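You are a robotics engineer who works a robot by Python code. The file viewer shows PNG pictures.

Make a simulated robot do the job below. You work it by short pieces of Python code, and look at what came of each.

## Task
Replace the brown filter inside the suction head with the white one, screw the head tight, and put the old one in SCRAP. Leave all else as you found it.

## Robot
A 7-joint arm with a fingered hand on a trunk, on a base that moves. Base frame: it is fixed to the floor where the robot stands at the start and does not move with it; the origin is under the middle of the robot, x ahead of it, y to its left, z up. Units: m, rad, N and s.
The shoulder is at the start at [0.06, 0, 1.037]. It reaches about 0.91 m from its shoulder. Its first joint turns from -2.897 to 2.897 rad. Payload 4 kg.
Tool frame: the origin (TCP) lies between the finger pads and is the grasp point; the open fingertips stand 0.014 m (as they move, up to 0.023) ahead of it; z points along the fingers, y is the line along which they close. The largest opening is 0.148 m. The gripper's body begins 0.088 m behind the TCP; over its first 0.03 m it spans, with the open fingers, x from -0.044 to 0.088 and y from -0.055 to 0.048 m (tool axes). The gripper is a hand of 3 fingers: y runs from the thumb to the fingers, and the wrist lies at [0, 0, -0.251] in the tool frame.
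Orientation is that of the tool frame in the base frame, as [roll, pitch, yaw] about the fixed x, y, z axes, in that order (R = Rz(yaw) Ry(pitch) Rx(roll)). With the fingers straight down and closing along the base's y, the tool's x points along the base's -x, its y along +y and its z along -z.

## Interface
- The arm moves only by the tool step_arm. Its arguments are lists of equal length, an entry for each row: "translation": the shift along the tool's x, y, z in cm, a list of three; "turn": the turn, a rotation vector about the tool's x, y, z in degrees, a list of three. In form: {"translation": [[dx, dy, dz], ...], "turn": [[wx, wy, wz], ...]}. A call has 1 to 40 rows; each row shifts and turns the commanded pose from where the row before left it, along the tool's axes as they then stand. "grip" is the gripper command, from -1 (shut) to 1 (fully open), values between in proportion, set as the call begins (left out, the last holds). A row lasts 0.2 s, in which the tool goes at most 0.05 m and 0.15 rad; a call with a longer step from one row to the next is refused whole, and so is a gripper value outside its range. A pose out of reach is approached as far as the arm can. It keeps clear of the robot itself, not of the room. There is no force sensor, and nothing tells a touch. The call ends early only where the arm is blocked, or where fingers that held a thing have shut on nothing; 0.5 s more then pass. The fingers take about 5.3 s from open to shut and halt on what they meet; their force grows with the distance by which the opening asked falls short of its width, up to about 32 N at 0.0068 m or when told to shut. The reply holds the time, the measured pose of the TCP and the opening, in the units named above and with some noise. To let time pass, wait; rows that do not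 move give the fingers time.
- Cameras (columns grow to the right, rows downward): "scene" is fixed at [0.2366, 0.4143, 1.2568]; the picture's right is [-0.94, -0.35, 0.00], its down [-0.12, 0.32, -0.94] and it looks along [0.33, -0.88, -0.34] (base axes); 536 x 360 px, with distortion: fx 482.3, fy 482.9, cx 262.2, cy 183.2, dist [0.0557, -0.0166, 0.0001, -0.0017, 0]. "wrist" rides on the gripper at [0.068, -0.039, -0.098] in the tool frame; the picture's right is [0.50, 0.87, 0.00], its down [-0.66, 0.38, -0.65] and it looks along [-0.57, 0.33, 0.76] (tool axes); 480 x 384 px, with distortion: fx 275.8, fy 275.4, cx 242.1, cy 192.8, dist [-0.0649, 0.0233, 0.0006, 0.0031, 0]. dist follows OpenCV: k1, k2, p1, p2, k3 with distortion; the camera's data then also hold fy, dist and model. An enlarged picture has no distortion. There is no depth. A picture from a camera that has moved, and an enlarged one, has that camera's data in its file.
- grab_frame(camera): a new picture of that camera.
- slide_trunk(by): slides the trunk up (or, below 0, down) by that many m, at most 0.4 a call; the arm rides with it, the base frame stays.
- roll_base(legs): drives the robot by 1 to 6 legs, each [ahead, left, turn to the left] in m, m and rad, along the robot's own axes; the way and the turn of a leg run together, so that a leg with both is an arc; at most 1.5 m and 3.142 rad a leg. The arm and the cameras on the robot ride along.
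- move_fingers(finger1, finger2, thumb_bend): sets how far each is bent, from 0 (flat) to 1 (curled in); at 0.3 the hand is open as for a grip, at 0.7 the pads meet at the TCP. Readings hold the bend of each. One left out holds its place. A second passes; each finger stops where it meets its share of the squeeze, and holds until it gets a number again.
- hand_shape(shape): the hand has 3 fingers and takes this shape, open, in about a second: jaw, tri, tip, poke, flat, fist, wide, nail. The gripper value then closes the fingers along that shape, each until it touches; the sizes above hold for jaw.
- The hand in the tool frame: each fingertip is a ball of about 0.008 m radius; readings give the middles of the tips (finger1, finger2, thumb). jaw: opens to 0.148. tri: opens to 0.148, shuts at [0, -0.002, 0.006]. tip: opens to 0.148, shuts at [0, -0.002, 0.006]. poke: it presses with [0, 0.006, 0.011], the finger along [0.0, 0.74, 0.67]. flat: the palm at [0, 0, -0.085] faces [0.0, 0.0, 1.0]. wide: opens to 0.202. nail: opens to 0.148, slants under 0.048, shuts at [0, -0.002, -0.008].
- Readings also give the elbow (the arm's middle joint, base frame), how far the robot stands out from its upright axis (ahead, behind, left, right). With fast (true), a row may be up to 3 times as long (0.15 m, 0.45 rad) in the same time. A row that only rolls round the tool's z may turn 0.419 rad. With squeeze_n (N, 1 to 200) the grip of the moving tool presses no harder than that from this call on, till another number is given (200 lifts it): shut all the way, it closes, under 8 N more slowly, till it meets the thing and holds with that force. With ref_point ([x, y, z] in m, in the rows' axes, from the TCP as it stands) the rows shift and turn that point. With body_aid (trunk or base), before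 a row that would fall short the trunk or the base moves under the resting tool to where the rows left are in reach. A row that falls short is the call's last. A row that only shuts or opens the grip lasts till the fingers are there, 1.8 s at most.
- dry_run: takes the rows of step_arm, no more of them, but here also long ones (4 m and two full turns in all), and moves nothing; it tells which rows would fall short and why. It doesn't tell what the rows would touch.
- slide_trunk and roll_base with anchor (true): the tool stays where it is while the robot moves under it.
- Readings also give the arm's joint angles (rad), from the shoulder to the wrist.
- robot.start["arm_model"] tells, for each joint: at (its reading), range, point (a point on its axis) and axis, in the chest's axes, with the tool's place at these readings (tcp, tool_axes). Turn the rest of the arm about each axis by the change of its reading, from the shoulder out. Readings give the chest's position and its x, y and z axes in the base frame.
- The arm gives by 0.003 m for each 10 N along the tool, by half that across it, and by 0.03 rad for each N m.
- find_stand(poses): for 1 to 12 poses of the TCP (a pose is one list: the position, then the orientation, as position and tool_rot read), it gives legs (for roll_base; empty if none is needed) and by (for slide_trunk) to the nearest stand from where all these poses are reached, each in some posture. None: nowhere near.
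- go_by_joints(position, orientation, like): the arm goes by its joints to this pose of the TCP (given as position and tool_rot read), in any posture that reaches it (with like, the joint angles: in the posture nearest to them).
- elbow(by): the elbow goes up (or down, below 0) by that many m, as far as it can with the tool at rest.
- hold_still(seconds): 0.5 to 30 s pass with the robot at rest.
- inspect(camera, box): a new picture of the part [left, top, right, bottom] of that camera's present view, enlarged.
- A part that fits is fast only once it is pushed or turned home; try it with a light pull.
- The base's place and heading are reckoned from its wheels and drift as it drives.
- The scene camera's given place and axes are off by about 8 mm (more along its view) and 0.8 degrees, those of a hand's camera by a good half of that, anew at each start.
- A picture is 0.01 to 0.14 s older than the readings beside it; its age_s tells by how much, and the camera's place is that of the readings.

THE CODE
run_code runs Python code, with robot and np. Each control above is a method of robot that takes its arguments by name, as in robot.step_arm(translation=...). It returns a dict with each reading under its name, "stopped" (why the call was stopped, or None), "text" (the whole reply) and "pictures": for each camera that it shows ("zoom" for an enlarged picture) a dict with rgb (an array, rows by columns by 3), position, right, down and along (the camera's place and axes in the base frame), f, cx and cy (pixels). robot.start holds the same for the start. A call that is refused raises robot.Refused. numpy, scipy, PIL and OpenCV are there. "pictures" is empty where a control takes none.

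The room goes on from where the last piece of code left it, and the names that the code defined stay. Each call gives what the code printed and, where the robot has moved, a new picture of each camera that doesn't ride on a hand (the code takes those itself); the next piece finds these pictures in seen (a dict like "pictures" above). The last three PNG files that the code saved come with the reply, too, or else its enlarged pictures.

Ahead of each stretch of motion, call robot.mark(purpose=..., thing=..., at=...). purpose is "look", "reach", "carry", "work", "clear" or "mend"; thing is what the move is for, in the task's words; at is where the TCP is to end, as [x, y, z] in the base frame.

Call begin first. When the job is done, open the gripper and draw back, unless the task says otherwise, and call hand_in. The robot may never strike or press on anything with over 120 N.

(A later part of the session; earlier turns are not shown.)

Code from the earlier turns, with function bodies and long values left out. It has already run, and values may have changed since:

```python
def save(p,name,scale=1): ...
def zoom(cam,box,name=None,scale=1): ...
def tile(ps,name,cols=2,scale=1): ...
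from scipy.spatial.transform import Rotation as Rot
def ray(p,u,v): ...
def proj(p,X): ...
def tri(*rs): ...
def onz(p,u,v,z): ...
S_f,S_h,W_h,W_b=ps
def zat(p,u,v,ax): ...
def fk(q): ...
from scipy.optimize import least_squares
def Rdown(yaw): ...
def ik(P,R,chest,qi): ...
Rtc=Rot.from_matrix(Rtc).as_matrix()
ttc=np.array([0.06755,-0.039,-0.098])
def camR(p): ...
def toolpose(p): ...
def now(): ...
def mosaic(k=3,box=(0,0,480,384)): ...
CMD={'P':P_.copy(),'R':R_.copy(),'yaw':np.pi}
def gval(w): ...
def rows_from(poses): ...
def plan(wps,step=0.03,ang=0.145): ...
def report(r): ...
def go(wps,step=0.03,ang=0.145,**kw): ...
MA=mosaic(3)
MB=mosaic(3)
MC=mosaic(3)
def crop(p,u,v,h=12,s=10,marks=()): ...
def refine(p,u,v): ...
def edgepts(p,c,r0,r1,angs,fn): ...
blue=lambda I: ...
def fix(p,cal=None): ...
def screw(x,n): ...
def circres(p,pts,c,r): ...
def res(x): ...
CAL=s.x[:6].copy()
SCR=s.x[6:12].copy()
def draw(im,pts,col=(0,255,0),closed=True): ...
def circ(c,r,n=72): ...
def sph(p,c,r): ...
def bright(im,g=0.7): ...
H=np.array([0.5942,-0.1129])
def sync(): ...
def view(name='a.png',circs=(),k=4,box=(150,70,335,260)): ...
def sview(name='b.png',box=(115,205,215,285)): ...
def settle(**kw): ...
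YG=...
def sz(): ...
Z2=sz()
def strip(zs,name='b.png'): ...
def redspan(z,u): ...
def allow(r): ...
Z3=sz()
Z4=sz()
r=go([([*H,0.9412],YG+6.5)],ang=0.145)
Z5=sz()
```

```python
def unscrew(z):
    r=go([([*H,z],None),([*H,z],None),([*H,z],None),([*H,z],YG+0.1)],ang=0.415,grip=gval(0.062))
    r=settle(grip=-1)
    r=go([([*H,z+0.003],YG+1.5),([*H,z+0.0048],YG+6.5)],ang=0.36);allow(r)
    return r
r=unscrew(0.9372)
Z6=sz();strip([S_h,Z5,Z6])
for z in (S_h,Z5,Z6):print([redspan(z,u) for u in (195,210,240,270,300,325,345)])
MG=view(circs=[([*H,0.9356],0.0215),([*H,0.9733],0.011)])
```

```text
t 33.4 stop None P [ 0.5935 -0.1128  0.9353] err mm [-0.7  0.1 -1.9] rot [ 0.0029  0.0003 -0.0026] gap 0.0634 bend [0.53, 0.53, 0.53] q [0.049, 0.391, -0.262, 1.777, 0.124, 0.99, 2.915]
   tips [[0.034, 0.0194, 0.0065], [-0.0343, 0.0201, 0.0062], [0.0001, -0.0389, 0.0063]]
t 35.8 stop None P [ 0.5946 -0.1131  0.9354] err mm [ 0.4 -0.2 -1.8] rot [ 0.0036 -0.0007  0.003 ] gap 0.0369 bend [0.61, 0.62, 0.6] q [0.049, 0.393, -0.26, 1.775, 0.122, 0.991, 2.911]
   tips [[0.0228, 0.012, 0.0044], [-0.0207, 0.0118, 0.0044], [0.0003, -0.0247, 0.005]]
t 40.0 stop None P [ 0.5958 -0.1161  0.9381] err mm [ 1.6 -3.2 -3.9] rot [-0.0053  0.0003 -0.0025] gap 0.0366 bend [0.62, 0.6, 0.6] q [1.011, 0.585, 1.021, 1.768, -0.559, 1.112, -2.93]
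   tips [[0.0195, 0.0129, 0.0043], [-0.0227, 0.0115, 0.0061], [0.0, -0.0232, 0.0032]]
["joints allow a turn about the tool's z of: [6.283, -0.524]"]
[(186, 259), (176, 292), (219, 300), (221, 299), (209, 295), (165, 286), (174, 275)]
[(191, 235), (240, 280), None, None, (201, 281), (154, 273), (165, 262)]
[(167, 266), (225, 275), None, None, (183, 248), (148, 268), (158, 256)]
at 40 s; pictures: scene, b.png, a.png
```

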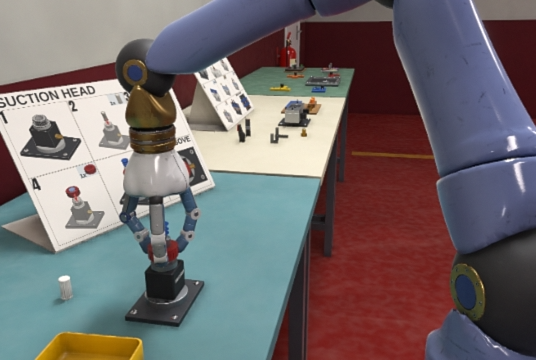

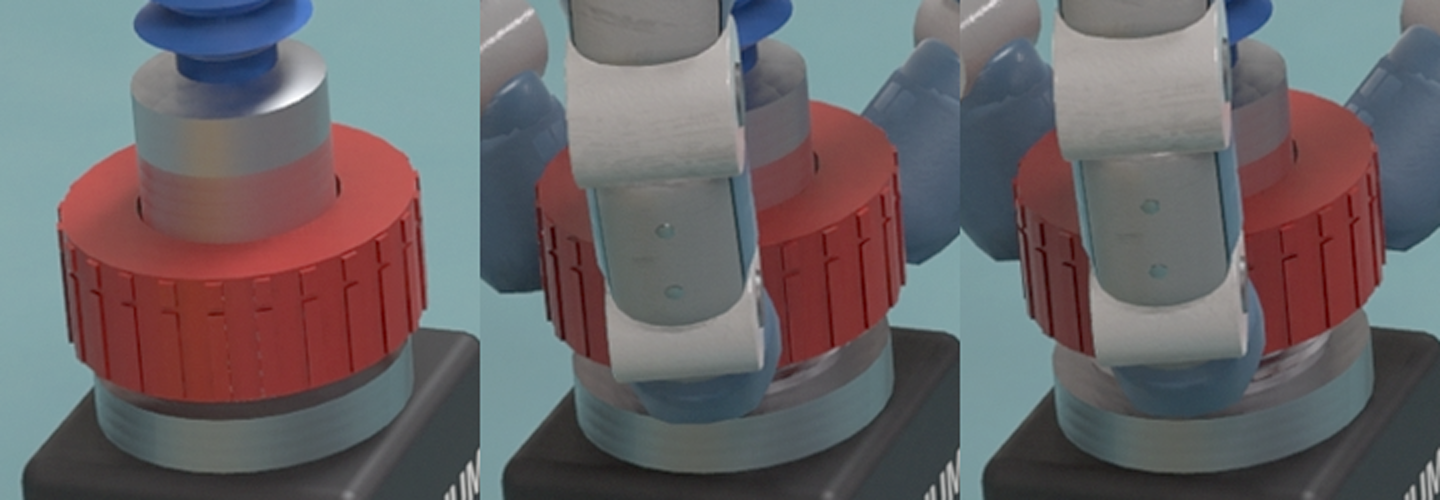

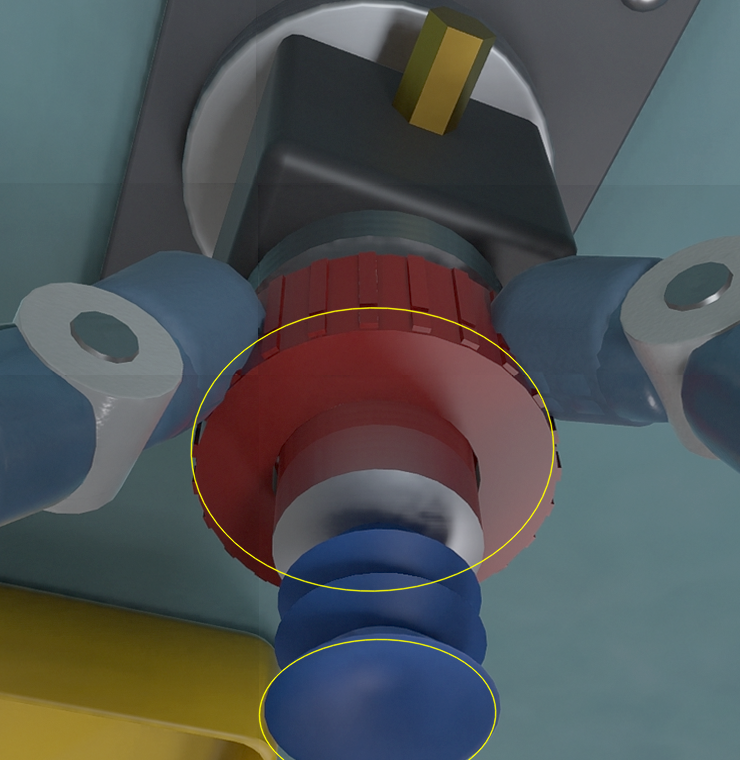

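```python
r=unscrew(0.9388)
Z7=sz();strip([S_h,Z6,Z7])
for z in (S_h,Z6,Z7):print([redspan(z,u) for u in (195,210,240,270,300,325,345)])
MG=view(circs=[([*H,0.9356],0.0215),([*H,0.9733],0.011)])
```

```text
t 44.4 stop None P [ 0.5945 -0.1115  0.9392] err mm [0.3 1.4 0.4] rot [ 0.0002 -0.0016 -0.0004] gap 0.0623 bend [0.53, 0.53, 0.53] q [0.023, 0.387, -0.291, 1.773, 0.131, 0.997, 2.908]
   tips [[0.0347, 0.0204, 0.0052], [-0.0341, 0.0183, 0.006], [-0.0001, -0.0383, 0.0055]]
t 46.2 stop None P [ 0.5945 -0.1131  0.9376] err mm [ 0.3 -0.2 -1.2] rot [ 0.0012 -0.0044 -0.0035] gap 0.0357 bend [0.61, 0.62, 0.61] q [0.024, 0.389, -0.29, 1.775, 0.133, 0.993, 2.908]
   tips [[0.0223, 0.0121, 0.0051], [-0.0211, 0.0126, 0.0053], [-0.0003, -0.0227, 0.0051]]
t 50.4 stop None P [ 0.5945 -0.1129  0.9445] err mm [ 0.3 -0.   0.9] rot [-0.0007 -0.0042 -0.0033] gap 0.0351 bend [0.61, 0.61, 0.61] q [1.026, 0.583, 1.047, 1.766, -0.559, 1.121, -2.922]
   tips [[0.0223, 0.0121, 0.0051], [-0.022, 0.0125, 0.005], [-0.0003, -0.0227, 0.0051]]
["joints allow a turn about the tool's z of: [6.283, -0.524]"]
[(186, 259), (176, 292), (219, 300), (221, 299), (209, 295), (165, 286), (174, 275)]
[(167, 266), (225, 275), None, None, (183, 248), (148, 268), (158, 256)]
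[(162, 246), None, None, None, (173, 257), (129, 246), (140, 232)]
at 50 s; pictures: scene, b.png, a.png
```

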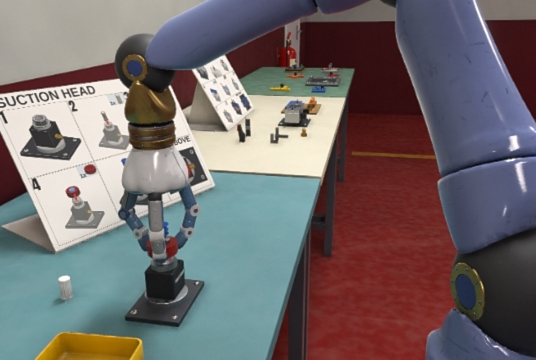

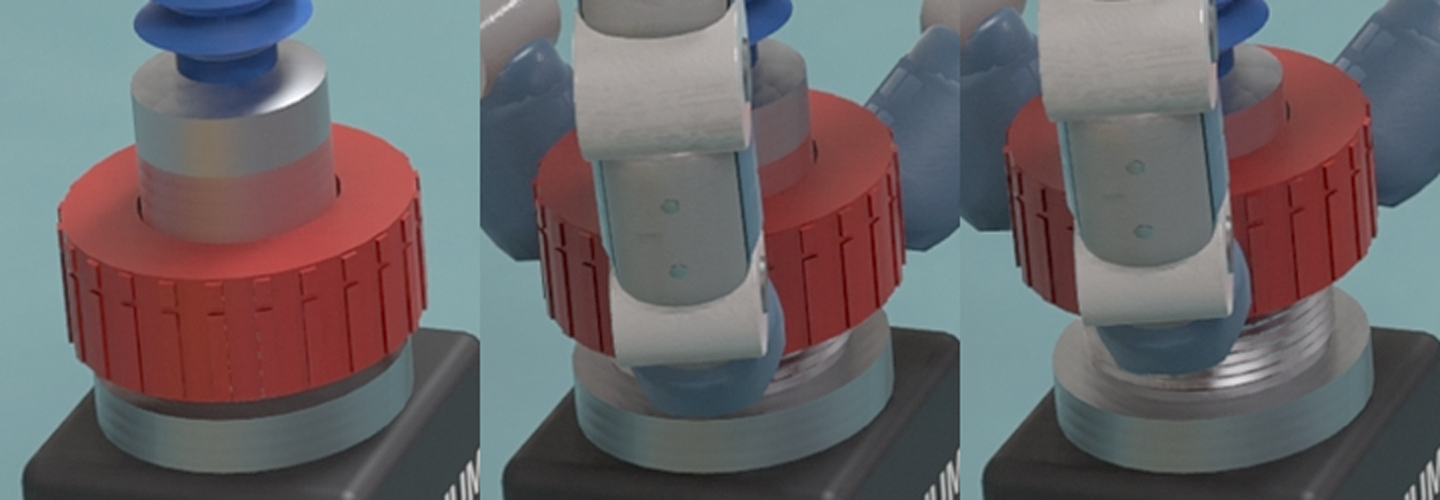

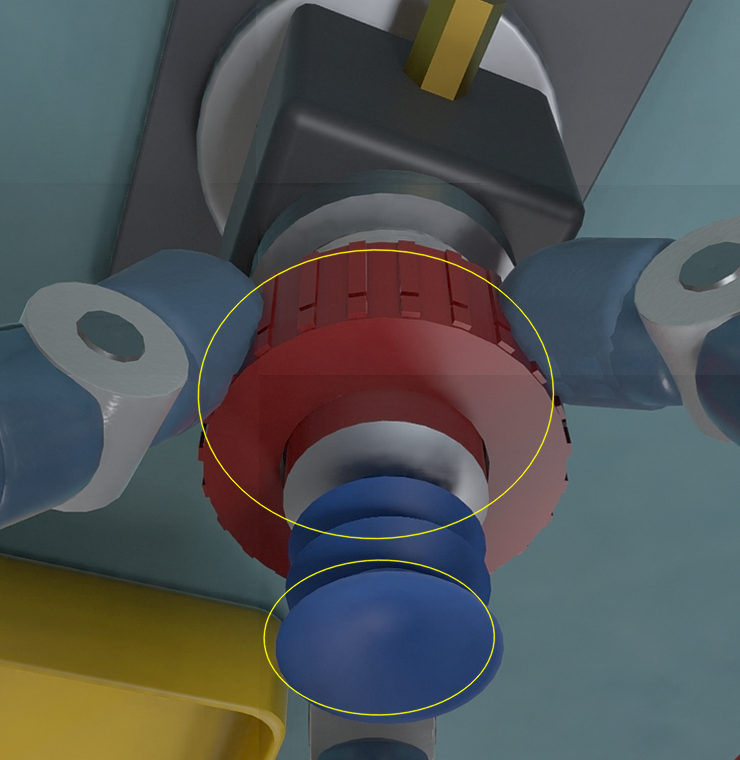

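```python
NUT=np.array([0.52,-0.235]);YW=np.pi+0.5
robot.mark(purpose='carry',thing='red ring nut of the suction head',at=[*NUT,0.863])
h=H+[-0.0007,-0.0005]
r=go([([*h,0.948],None,0.005),([*h,0.998],None,0.007)])
MG=mosaic(3,(100,0,380,290));save({'rgb':bright(MG['rgb'])},'a.png');sview(box=(105,185,215,285));
```

```text
t 53.4 stop None P [ 0.5926 -0.1138  0.9963] err mm [-0.9 -0.4 -1.7] rot [-0.0004 -0.0027 -0.0077] gap 0.0351 bend [0.61, 0.61, 0.61] q [1.133, 0.597, 1.237, 1.686, -0.586, 1.286, -2.897]
   tips [[0.0202, 0.0135, 0.0056], [-0.022, 0.0125, 0.005], [-0.0003, -0.0227, 0.0051]]
at 53 s; pictures: scene, a.png, b.png
```

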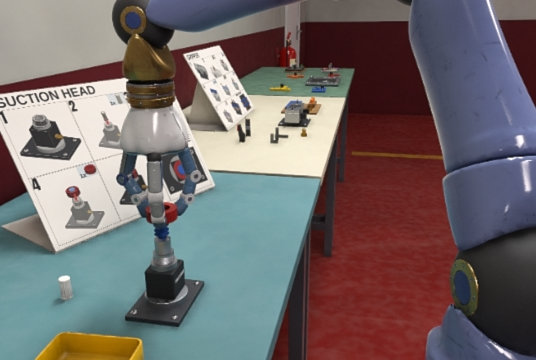

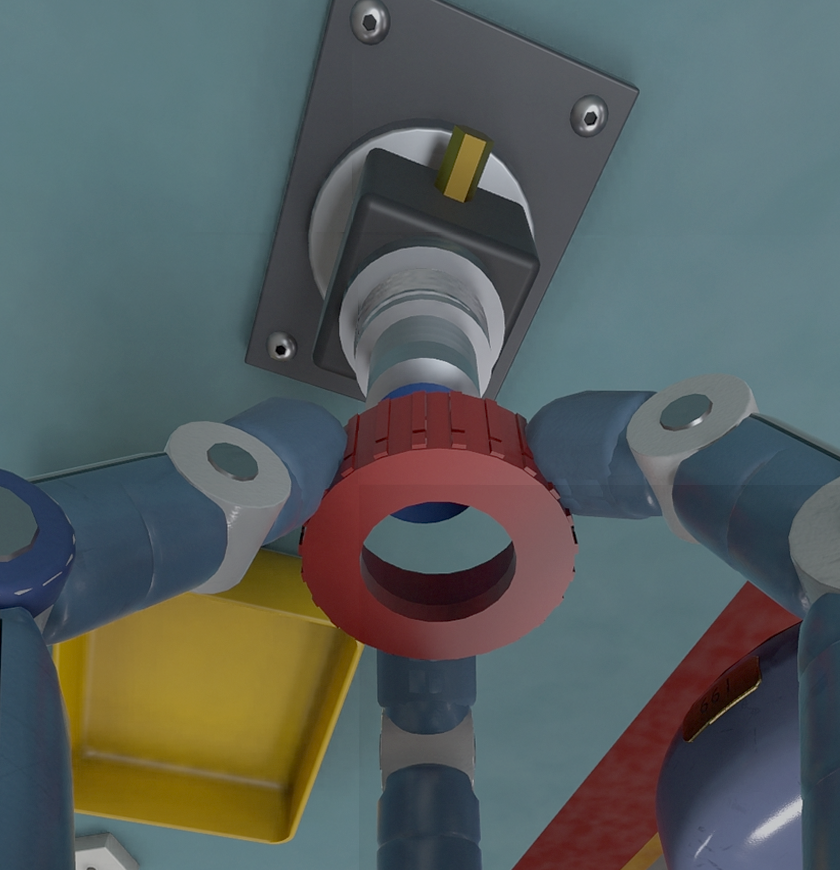

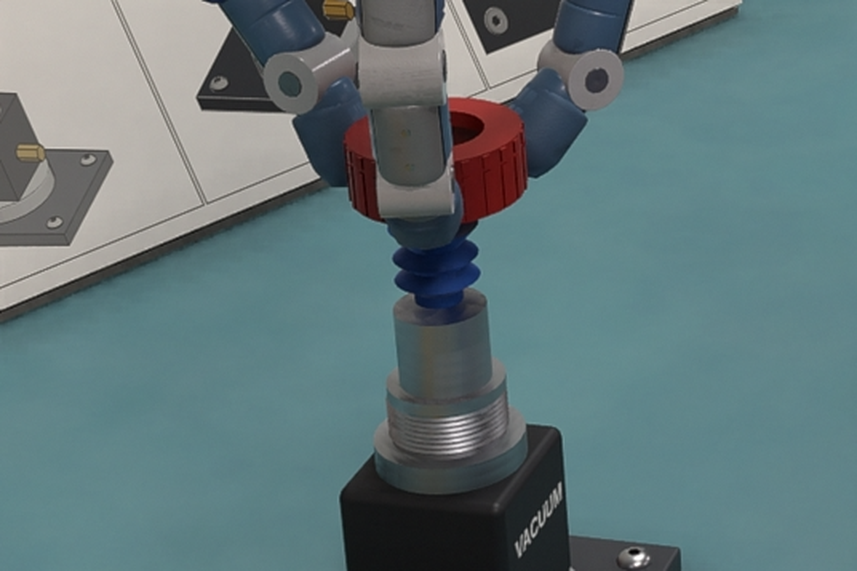

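```python
def intool(p):
    Rc=Rot.from_rotvec(CAL[3:]).as_matrix()@Rtc;q=dict(p);q.update(position=ttc+CAL[:3],right=Rc[:,0],down=Rc[:,1],along=Rc[:,2]);return q
def fitc(p,pts,c0,r=None,z=None):
    def f(x): return circres(p,pts,np.array([x[0],x[1],x[2] if z is None else z]),x[2] if r is None else r)
    s=least_squares(f,[c0[0],c0[1],c0[2]],x_scale=0.001);return s.x,np.round(s.fun,1)
c_,e=fitc(intool(MG),[(303,545),(575,545),(440,449),(438,660)],[0,0,0],r=0.021);print(c_,e)
print(fitc(intool(MG),[(362,557),(516,557),(440,502),(438,622)],[0,0,0.012],z=c_[2]))
# plate top corners from wrist views
print(tri(ray(fix(MA),834,297),ray(fix(MB),829,348),ray(fix(MC),940,108)))
# scene camera calibration
def fixs(p,x=None):
    x=SC if x is None else x;R=Rot.from_rotvec(x[3:]).as_matrix()@camR(p);q=dict(p);q.update(position=p['position']+x[:3],right=R[:,0],down=R[:,1],along=R[:,2]);return q
ZP=zoom('scene',[120,275,210,335]);save({'rgb':bright(ZP['rgb'])},'a.png',2)
ZH=sz();save({'rgb':bright(ZH['rgb'])},'b.png',2)
```

```text
[-0.0012  0.0022 -0.0012] [ 0.  0. -0. -0.]
(array([-0.0012,  0.0022,  0.012 ]), array([-0.3, -0.3,  0.4,  0.3]))
(array([ 0.5632, -0.1725,  0.8542]), [0.0004, 0.0007, 0.0004])
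at 53 s; pictures: a.png, b.png
```

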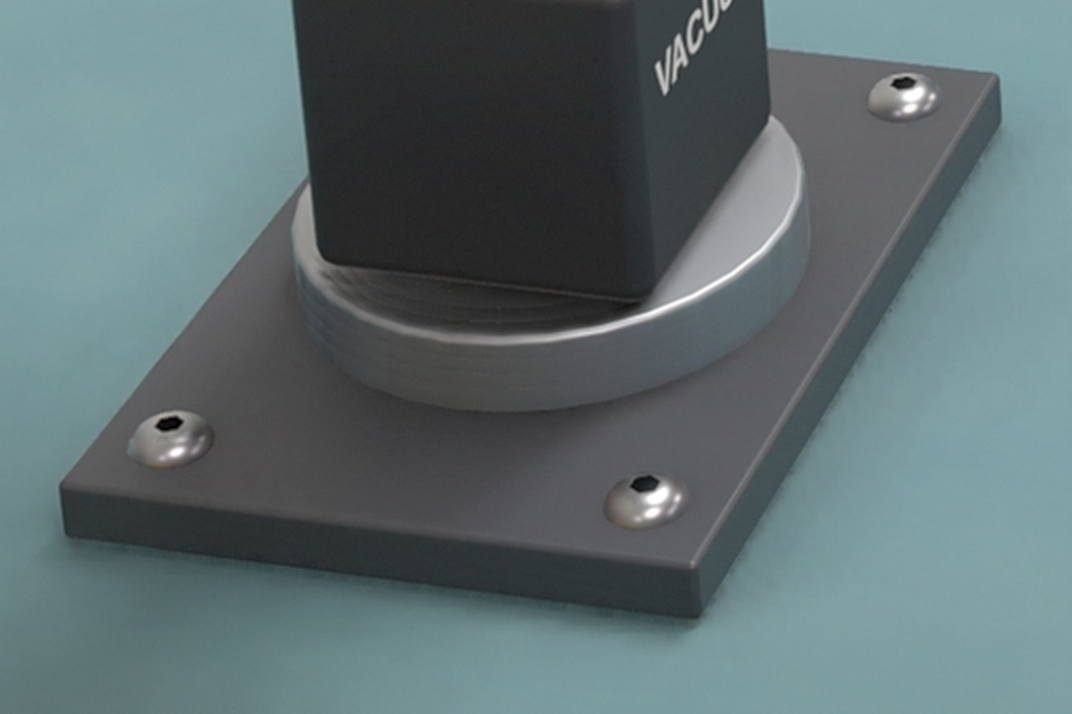

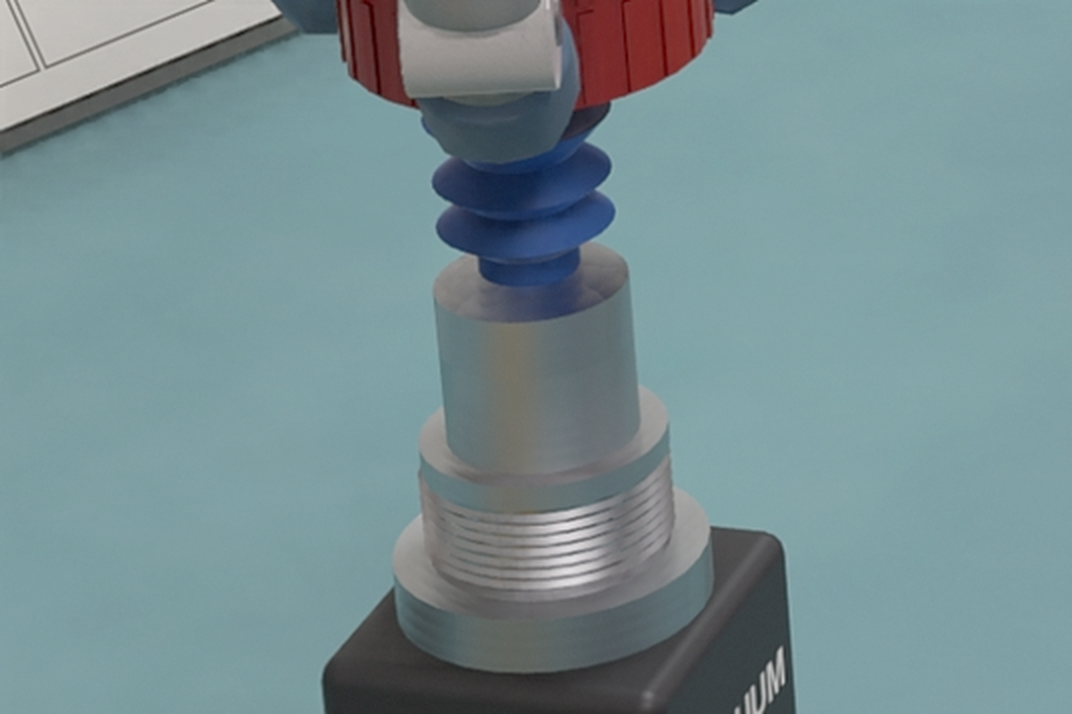

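```python
def sres(x):
    out=[]
    for n,uv in {'F+':(168,423),'N+':(645,483),'N-':(903,82)}.items(): out+=list(proj(fixs(ZP,x),screw(SCR,n))[0]-(np.array(uv)-0.5)/2)
    out+=list(proj(fixs(S_h,x),[*H,0.9733])[0]-[257,54])
    return np.r_[out,x[:3]/0.008*0.7,x[3:]/0.012*0.7]
s=least_squares(sres,np.zeros(6),x_scale=0.001);SC=s.x;print(SC,np.round(s.fun,1))
p=fixs(ZP);X=onz(p,697/2,567/2,0.8542);print(X,zat(p,700/2,617/2,X[:2]))
p=fixs(ZH)
for n,(u,v) in {'holder top':(531,280),'flange top':(544,433),'flange bot':(546,457),'collar top':(552,546)}.items():print(n,zat(p,u/2,v/2,H)[0])
mid=H+(NUT-H)*0.45
r=go([([*mid,0.998],CMD['yaw']-0.45),([*NUT,0.94],YW+0.1),([*NUT,0.885],YW),([*NUT,0.8645],None,0.007)])
MG=view();sview(box=(190,215,280,290));
```

```text
[ 0.0034  0.0023  0.0008  0.0052 -0.0044  0.0007] [ 0.3 -0.1 -0.2  0.2 -0.1  0.1 -0.  -0.2  0.3  0.2  0.1  0.3 -0.3  0. ]
[ 0.5464 -0.0649  0.8542] (array([ 0.5465, -0.0648,  0.8474]), np.float64(0.7028408116769703))
holder top [ 0.594  -0.1131  0.9507]
flange top [ 0.5939 -0.1131  0.9303]
flange bot [ 0.594  -0.1131  0.927 ]
collar top [ 0.5941 -0.113   0.9149]
t 56.5 stop None P [ 0.519  -0.235   0.8642] err mm [-1.   0.  -0.3] rot [-0.0032  0.0009  0.0008] gap 0.0354 bend [0.61, 0.62, 0.61] q [1.236, 0.6, 0.84, 1.934, -0.59, 0.871, -2.154]
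   tips [[0.0224, 0.0118, 0.0057], [-0.021, 0.0124, 0.0051], [-0.0002, -0.0243, 0.006]]
at 56 s; pictures: scene, a.png, b.png
```

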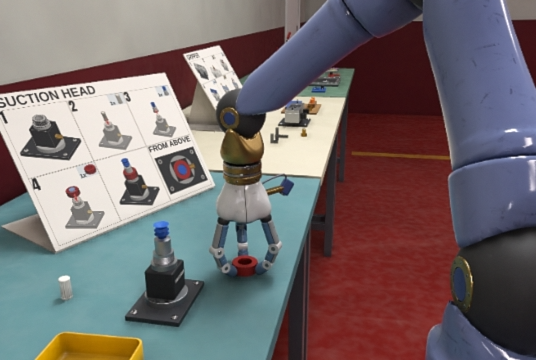

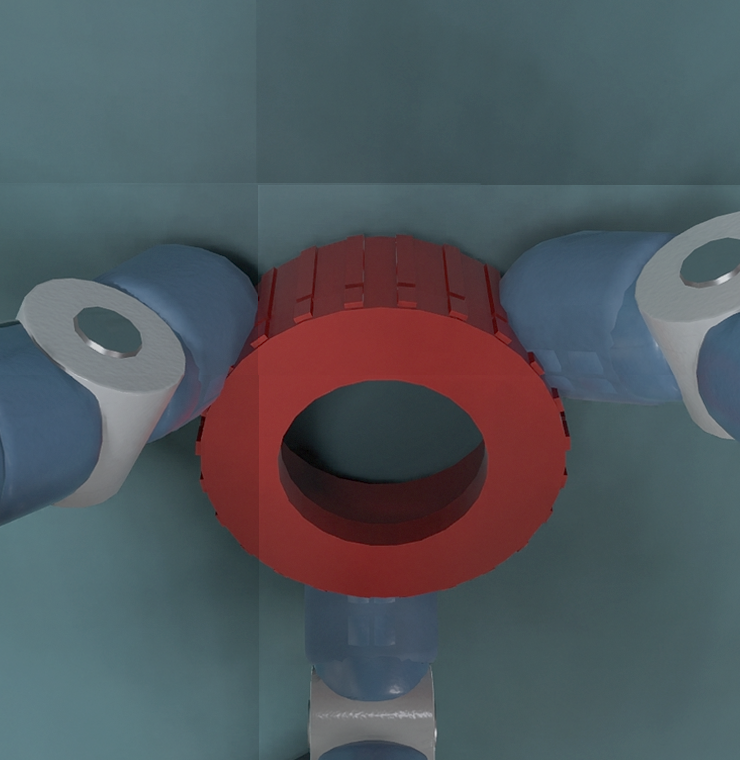

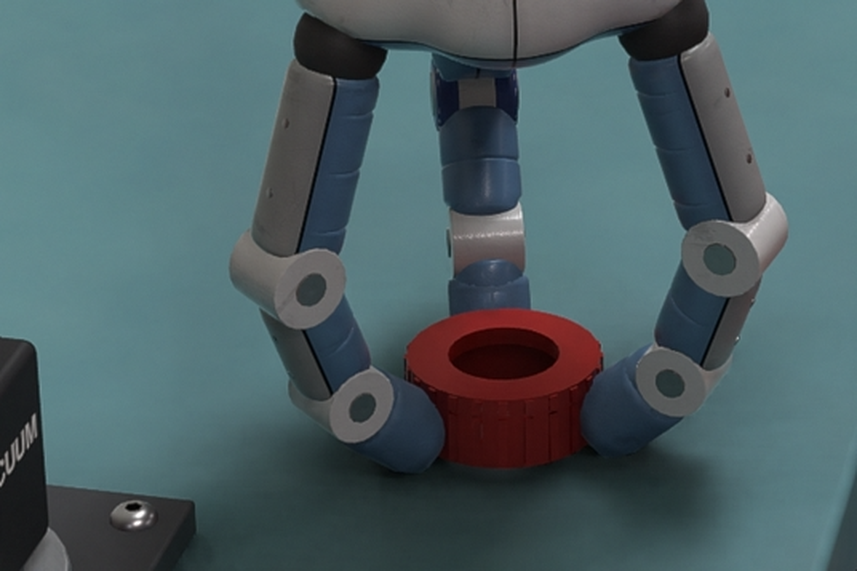

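```python
Za=zoom('scene',[215,240,275,290])
robot.mark(purpose='clear',thing='red ring nut of the suction head',at=[*NUT,0.90])
r=go([([*NUT,0.8633],None)]*3,grip=gval(0.06))
Zb=zoom('scene',[215,240,275,290]);MN=view('c.png')
robot.mark(purpose='reach',thing='cup holder of the suction head',at=[*H,0.9485])
r=go([([*NUT,0.89],None,0.015),([*NUT,0.94],None),([*mid,0.998],None),([*H,0.998],None),([*H,0.965],None,0.017),([*H,0.949],None,0.008)])
MG=view(circs=[([*H,0.9507],0.0115),([*H,0.9733],0.011)]);Z=sz();tile([Za,Zb,Z],'b.png',2,1.3)
```

```text
t 57.6 stop None P [ 0.5178 -0.2333  0.8636] err mm [-2.2  1.7  0.3] rot [-0.0063 -0.0001 -0.0006] gap 0.0628 bend [0.54, 0.54, 0.53] q [1.236, 0.6, 0.84, 1.936, -0.59, 0.867, -2.152]
   tips [[0.0329, 0.0192, 0.0052], [-0.0312, 0.0191, 0.0046], [-0.0002, -0.0399, 0.006]]
t 60.9 stop None P [ 0.5937 -0.1131  0.9494] err mm [-0.5 -0.2  0.4] rot [ 0.0021  0.0025 -0.0002] gap 0.0598 bend [0.54, 0.54, 0.54] q [0.97, 0.531, 0.951, 1.759, -0.478, 1.107, -1.929]
   tips [[0.0332, 0.0188, 0.0065], [-0.0333, 0.0195, 0.0062], [-0.0004, -0.0379, 0.0062]]
at 61 s; pictures: scene, c.png, a.png, b.png
```

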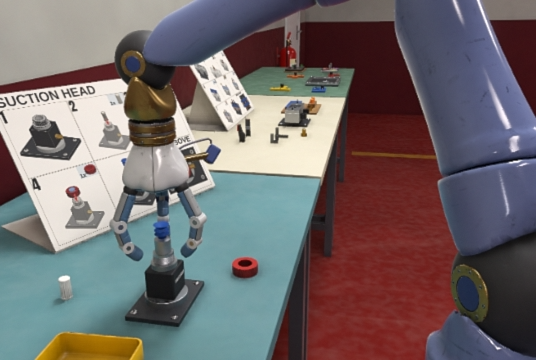

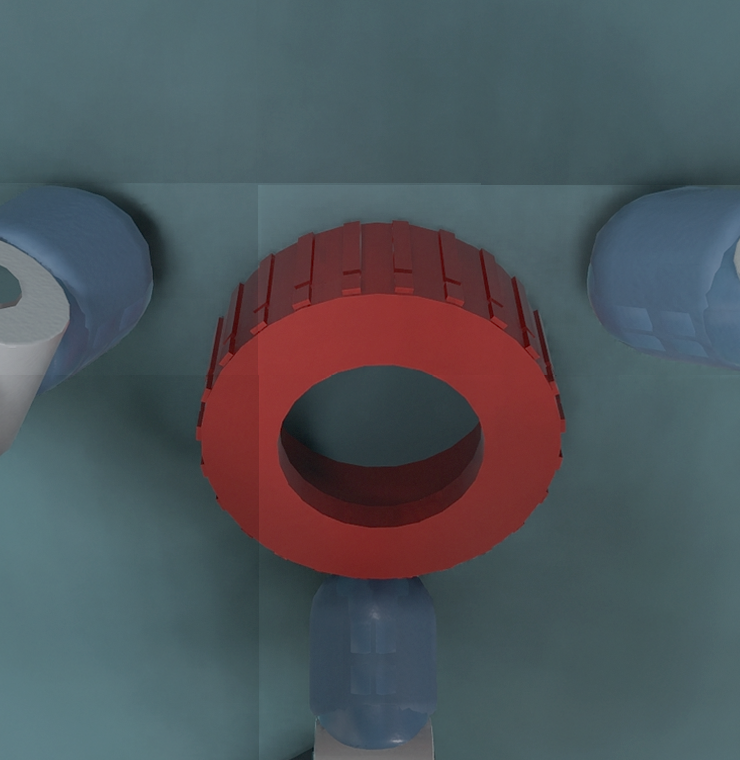

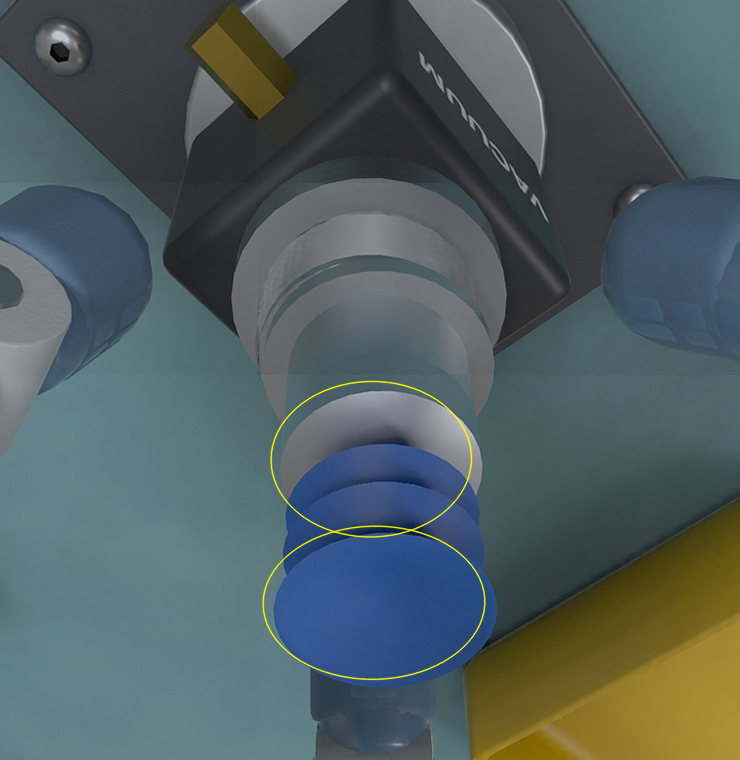

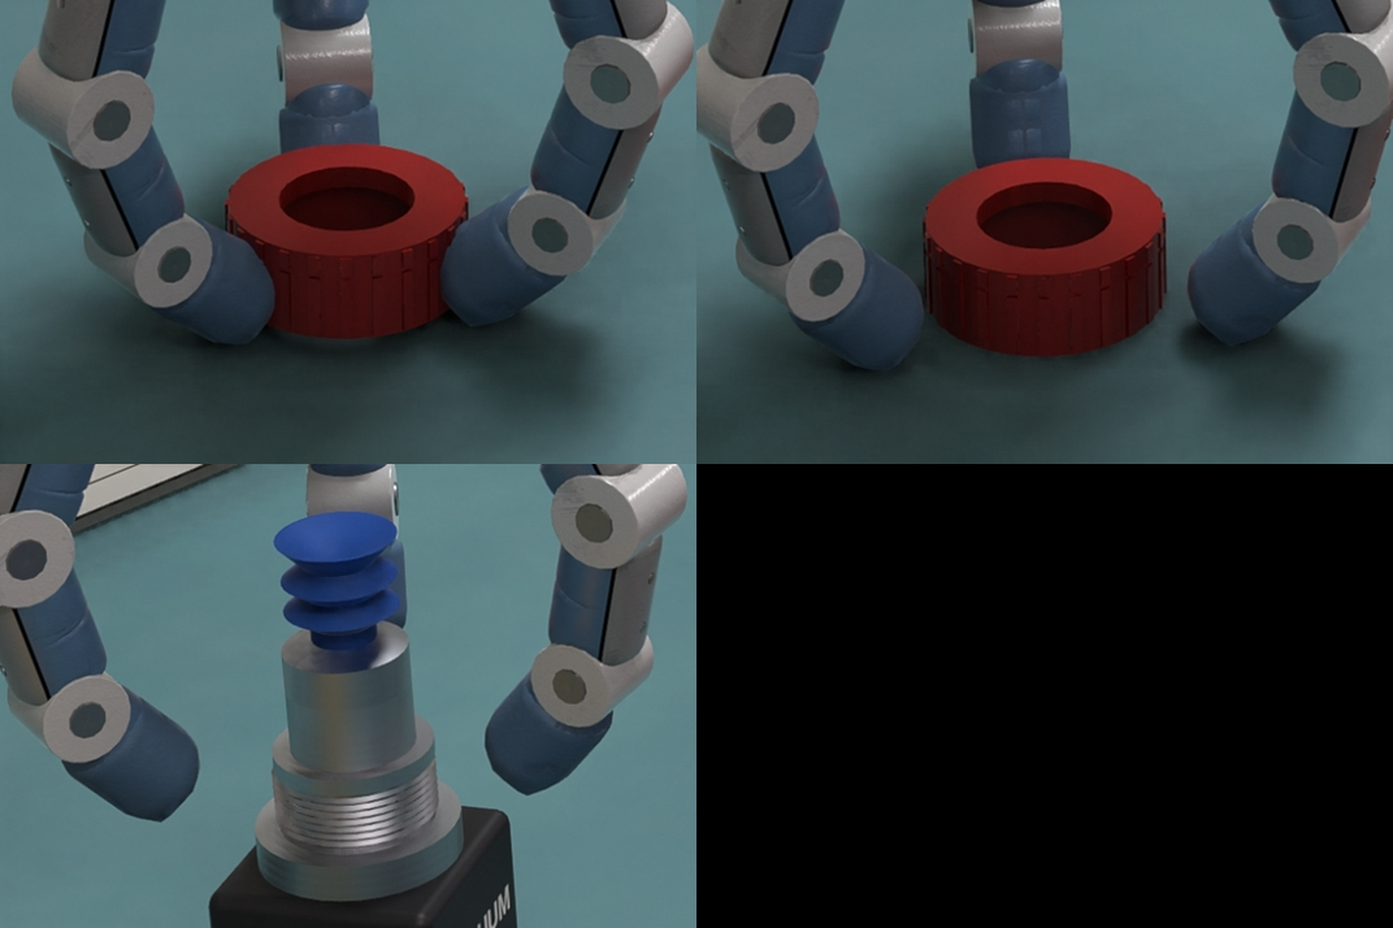

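```python
print(fitc(intool(MG),[(274,609),(497,609),(385,533),(385,686)],[0,0,-0.024],r=0.011))
c_,e=fitc(intool(MN),[(280,446),(483,446),(381,365),(381,527)],[0,0,0],r=0.012);print(c_,e)
P,R=toolpose(MN);print('nut',P+R@c_, onz(fixs(Zb),(1044-697)/1.3,214/1.3,0.8635))
r=settle(grip=-1,squeeze_n=10)
MG=view(circs=[([*H,0.9507],0.0115),([*H,0.9733],0.011)]);Z=sz();save({'rgb':bright(Z['rgb'])},'b.png',2)
```

```text
(array([-0.0001,  0.0011, -0.0247]), array([ 0.1,  0.1, -0.1, -0.1]))
[-0.0004  0.0013  0.0017] [-0.9 -0.9  0.9  0.9]
nut [ 0.5176 -0.232   0.8618] [ 0.518  -0.2315  0.8635]
t 63.2 stop None P [ 0.5937 -0.113   0.9495] err mm [-0.5 -0.1  0.5] rot [ 0.0015  0.0009 -0.0005] gap 0.0175 bend [0.65, 0.66, 0.65] q [0.97, 0.529, 0.953, 1.759, -0.478, 1.105, -1.929]
   tips [[0.0164, 0.0085, 0.006], [-0.0134, 0.0082, 0.0058], [0.0006, -0.0148, 0.0058]]
at 63 s; pictures: scene, a.png, b.png
```

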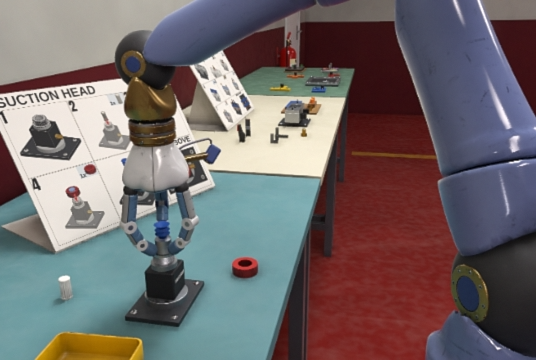

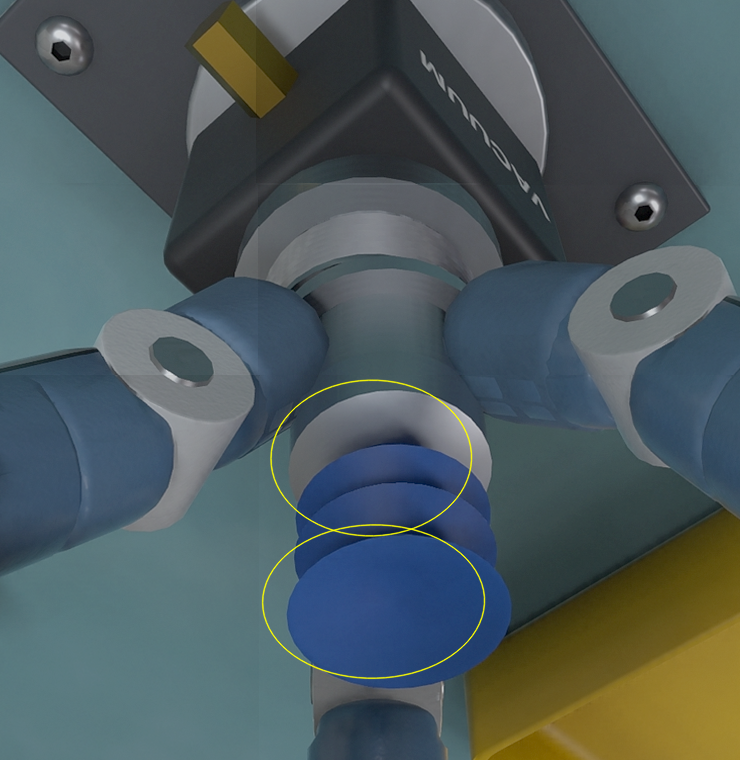

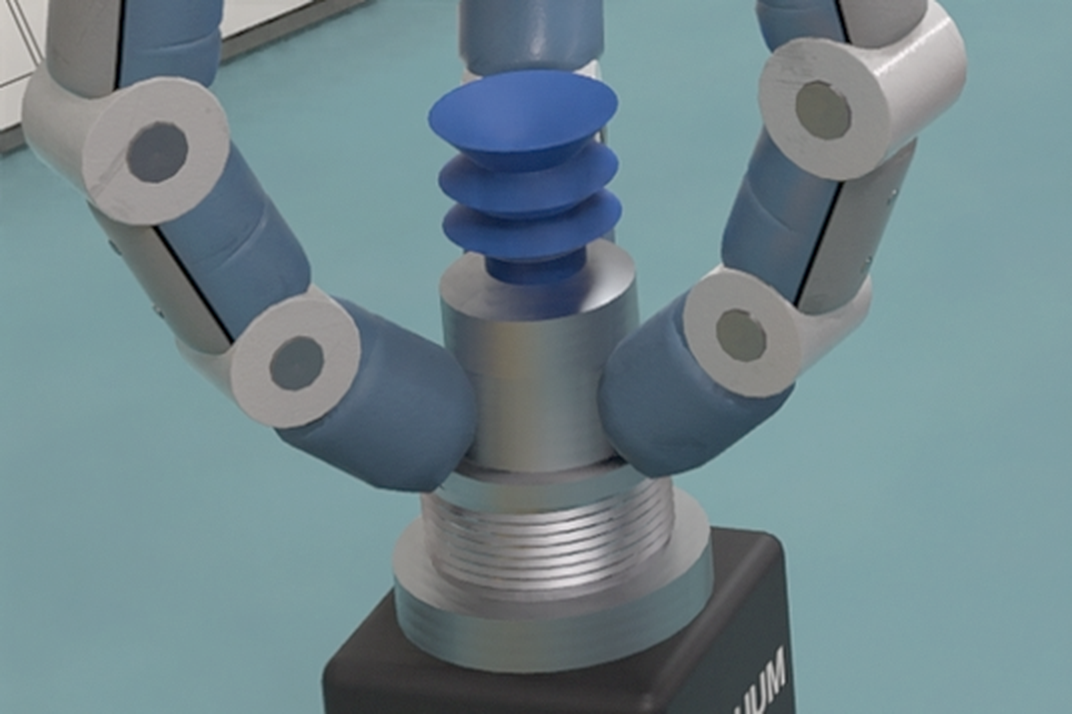

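```python
NUTP=np.array([0.5178,-0.2318]);HOL=np.array([0.625,-0.235])
robot.mark(purpose='carry',thing='cup holder of the suction head',at=[*HOL,0.869])
h=H+[0.0006,-0.0004]
r=go([([*h,0.952],None,0.004),([*h,0.984],None,0.007)])
MG=view(box=(140,30,345,250));Z=sz();save({'rgb':bright(Z['rgb'])},'b.png',2)
```

```text
t 64.8 stop None P [ 0.5947 -0.112   0.9839] err mm [-0.1  1.3 -0.1] rot [ 0.0002 -0.0003  0.0006] gap 0.0174 bend [0.65, 0.66, 0.65] q [0.986, 0.489, 0.979, 1.698, -0.435, 1.189, -1.963]
   tips [[0.0164, 0.0085, 0.006], [-0.0134, 0.0082, 0.0058], [0.0006, -0.0148, 0.0058]]
at 65 s; pictures: scene, a.png, b.png
```

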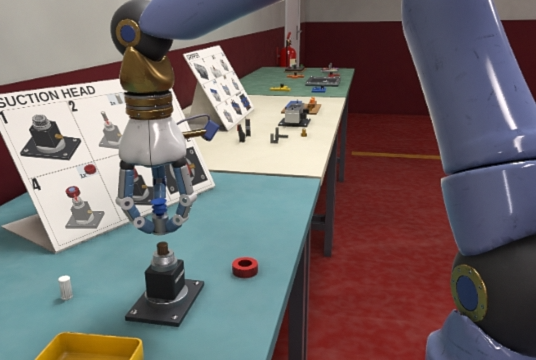

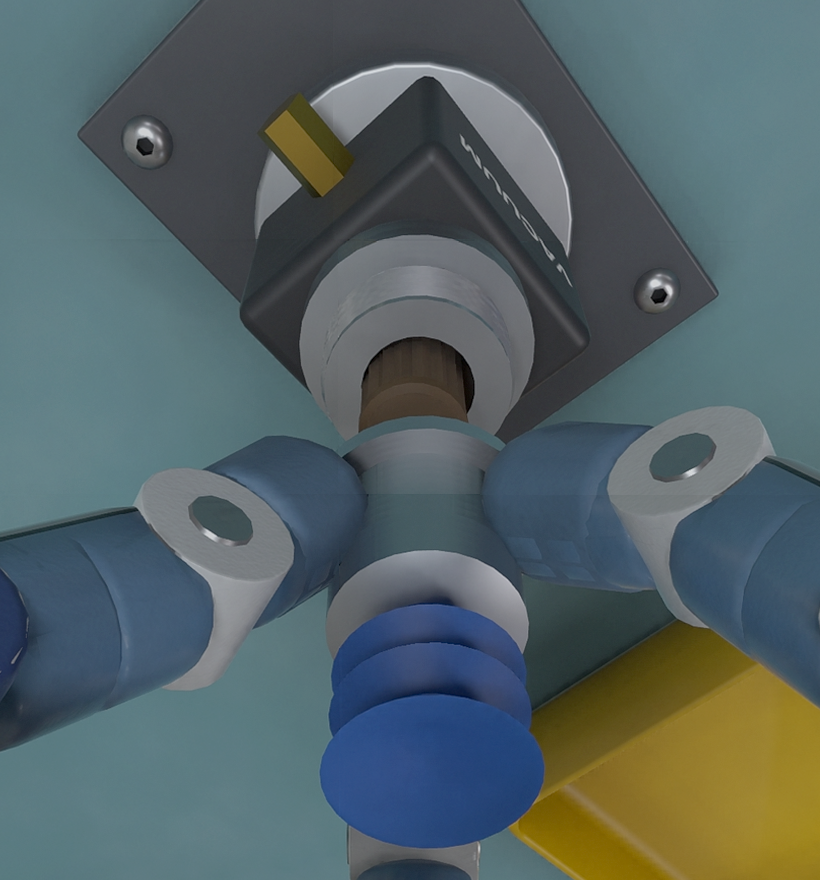

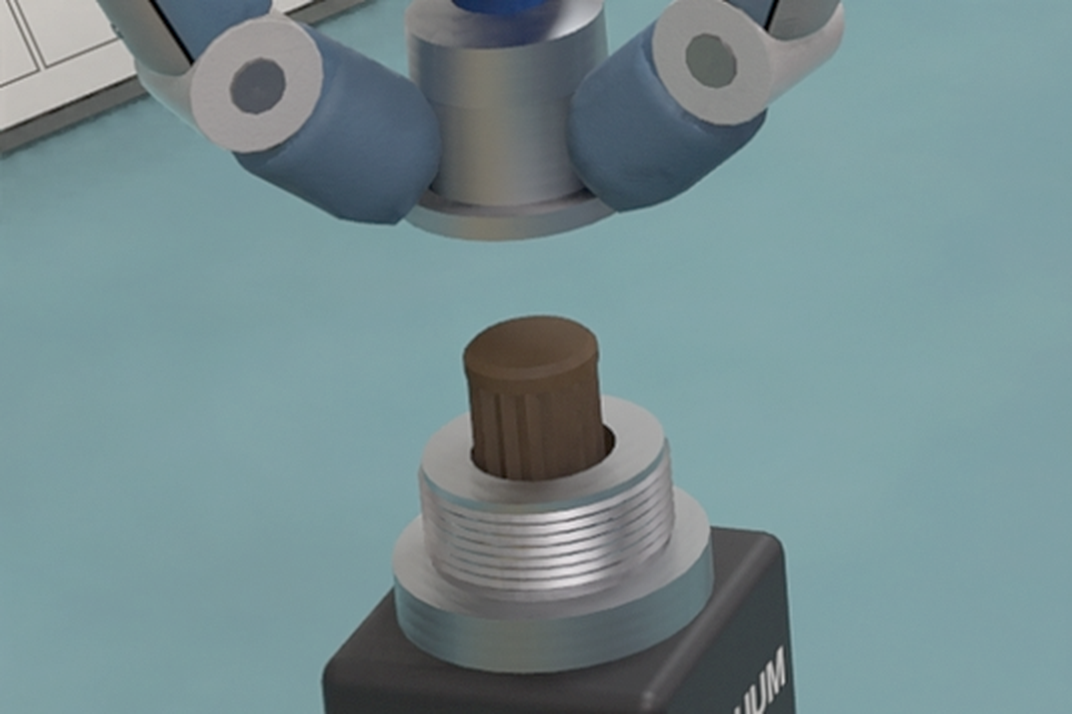

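```python
ZB=Z;p=fixs(ZB)
for n,(u,v) in {'bore':(543,447),'filter top':(531,347)}.items():print(n,zat(p,u/2,v/2,H)[0])
HOL=np.array([0.615,-0.245])
robot.mark(purpose='carry',thing='cup holder of the suction head',at=[*HOL,0.869])
mid=H+(HOL-H)*0.55
r=go([([*mid,0.982],None),([*HOL,0.935],None),([*HOL,0.885],None),([*HOL,0.873],None,0.006),([*HOL,0.869],None,0.002)])
MG=view();Za=zoom('scene',[165,220,225,280],'b.png',1.6)
```

```text
bore [ 0.5942 -0.1129  0.9284]
filter top [ 0.5945 -0.1127  0.9419]
t 67.5 stop None P [ 0.6139 -0.2448  0.8693] err mm [-1.1  0.2  0.3] rot [-0.0005  0.0025 -0.0009] gap 0.0169 bend [0.65, 0.66, 0.66] q [1.019, 0.805, 0.801, 1.55, -0.634, 1.063, -2.122]
   tips [[0.0164, 0.0085, 0.006], [-0.0134, 0.0082, 0.0058], [0.0006, -0.0148, 0.0058]]
at 68 s; pictures: scene, a.png, b.png
```

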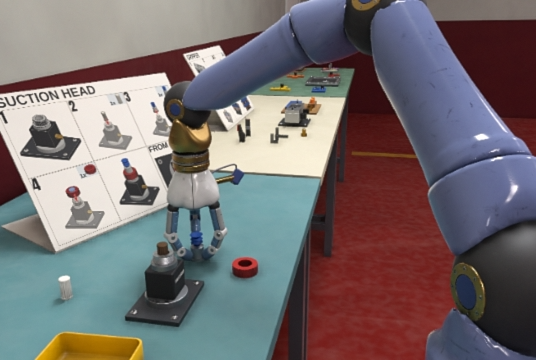

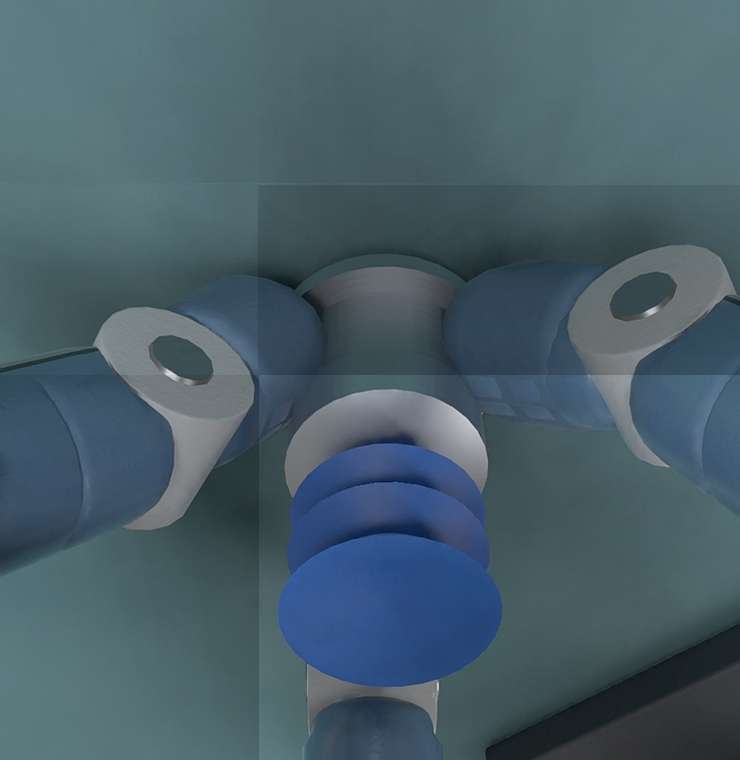

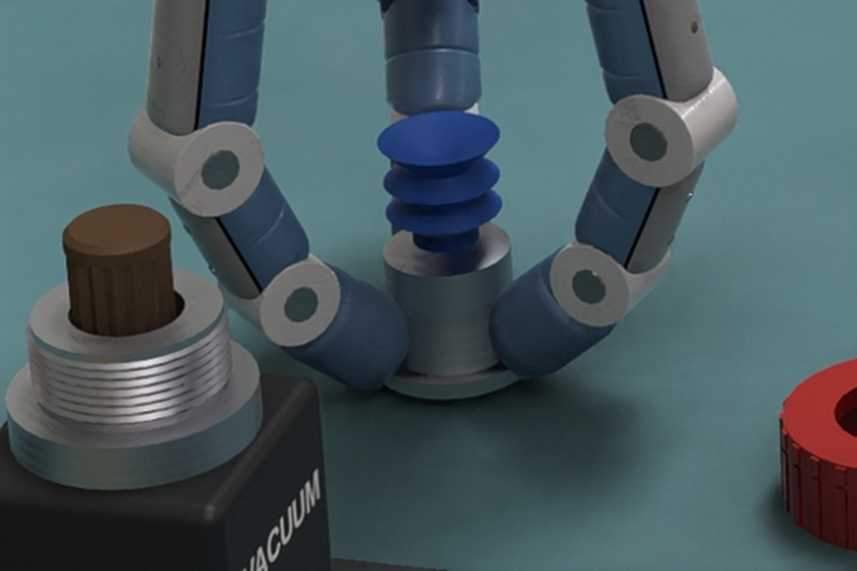

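```python
robot.mark(purpose='clear',thing='cup holder of the suction head',at=[*HOL,0.92])
r=go([([*HOL,0.8685],None)]*3,grip=gval(0.044))
MH=view('c.png');Zb=zoom('scene',[165,220,225,280])
robot.mark(purpose='reach',thing='brown filter',at=[*H,0.9435])
h=H+[0.0006,-0.0004]
r=go([([*HOL,0.915],None,0.016),([*(HOL+(H-HOL)*0.35),0.968],None),([*h,0.972],None),([*h,0.952],None,0.01),([*h,0.9438],None,0.005)])
MG=view(circs=[([*H,0.9284],0.0086),([*H,0.9284],0.0148)]);Z=sz();tile([Za,Zb,Z],'b.png',2,1.3)
```

```text
t 69.3 stop None P [ 0.6141 -0.244   0.8681] err mm [-0.9  1.  -0.4] rot [-0.0003  0.0004 -0.0006] gap 0.0439 bend [0.58, 0.58, 0.58] q [1.018, 0.806, 0.799, 1.552, -0.635, 1.059, -2.121]
   tips [[0.0263, 0.0147, 0.0062], [-0.0261, 0.015, 0.0058], [-0.0004, -0.0302, 0.0064]]
t 72.4 stop None P [ 0.5951 -0.1118  0.9438] err mm [ 0.3  1.5 -0. ] rot [-0.0011  0.0017 -0.0009] gap 0.0439 bend [0.58, 0.58, 0.58] q [0.976, 0.55, 0.967, 1.761, -0.503, 1.101, -1.909]
   tips [[0.0263, 0.0147, 0.0062], [-0.0261, 0.015, 0.0058], [-0.0004, -0.0302, 0.0064]]
at 72 s; pictures: scene, c.png, a.png, b.png
```

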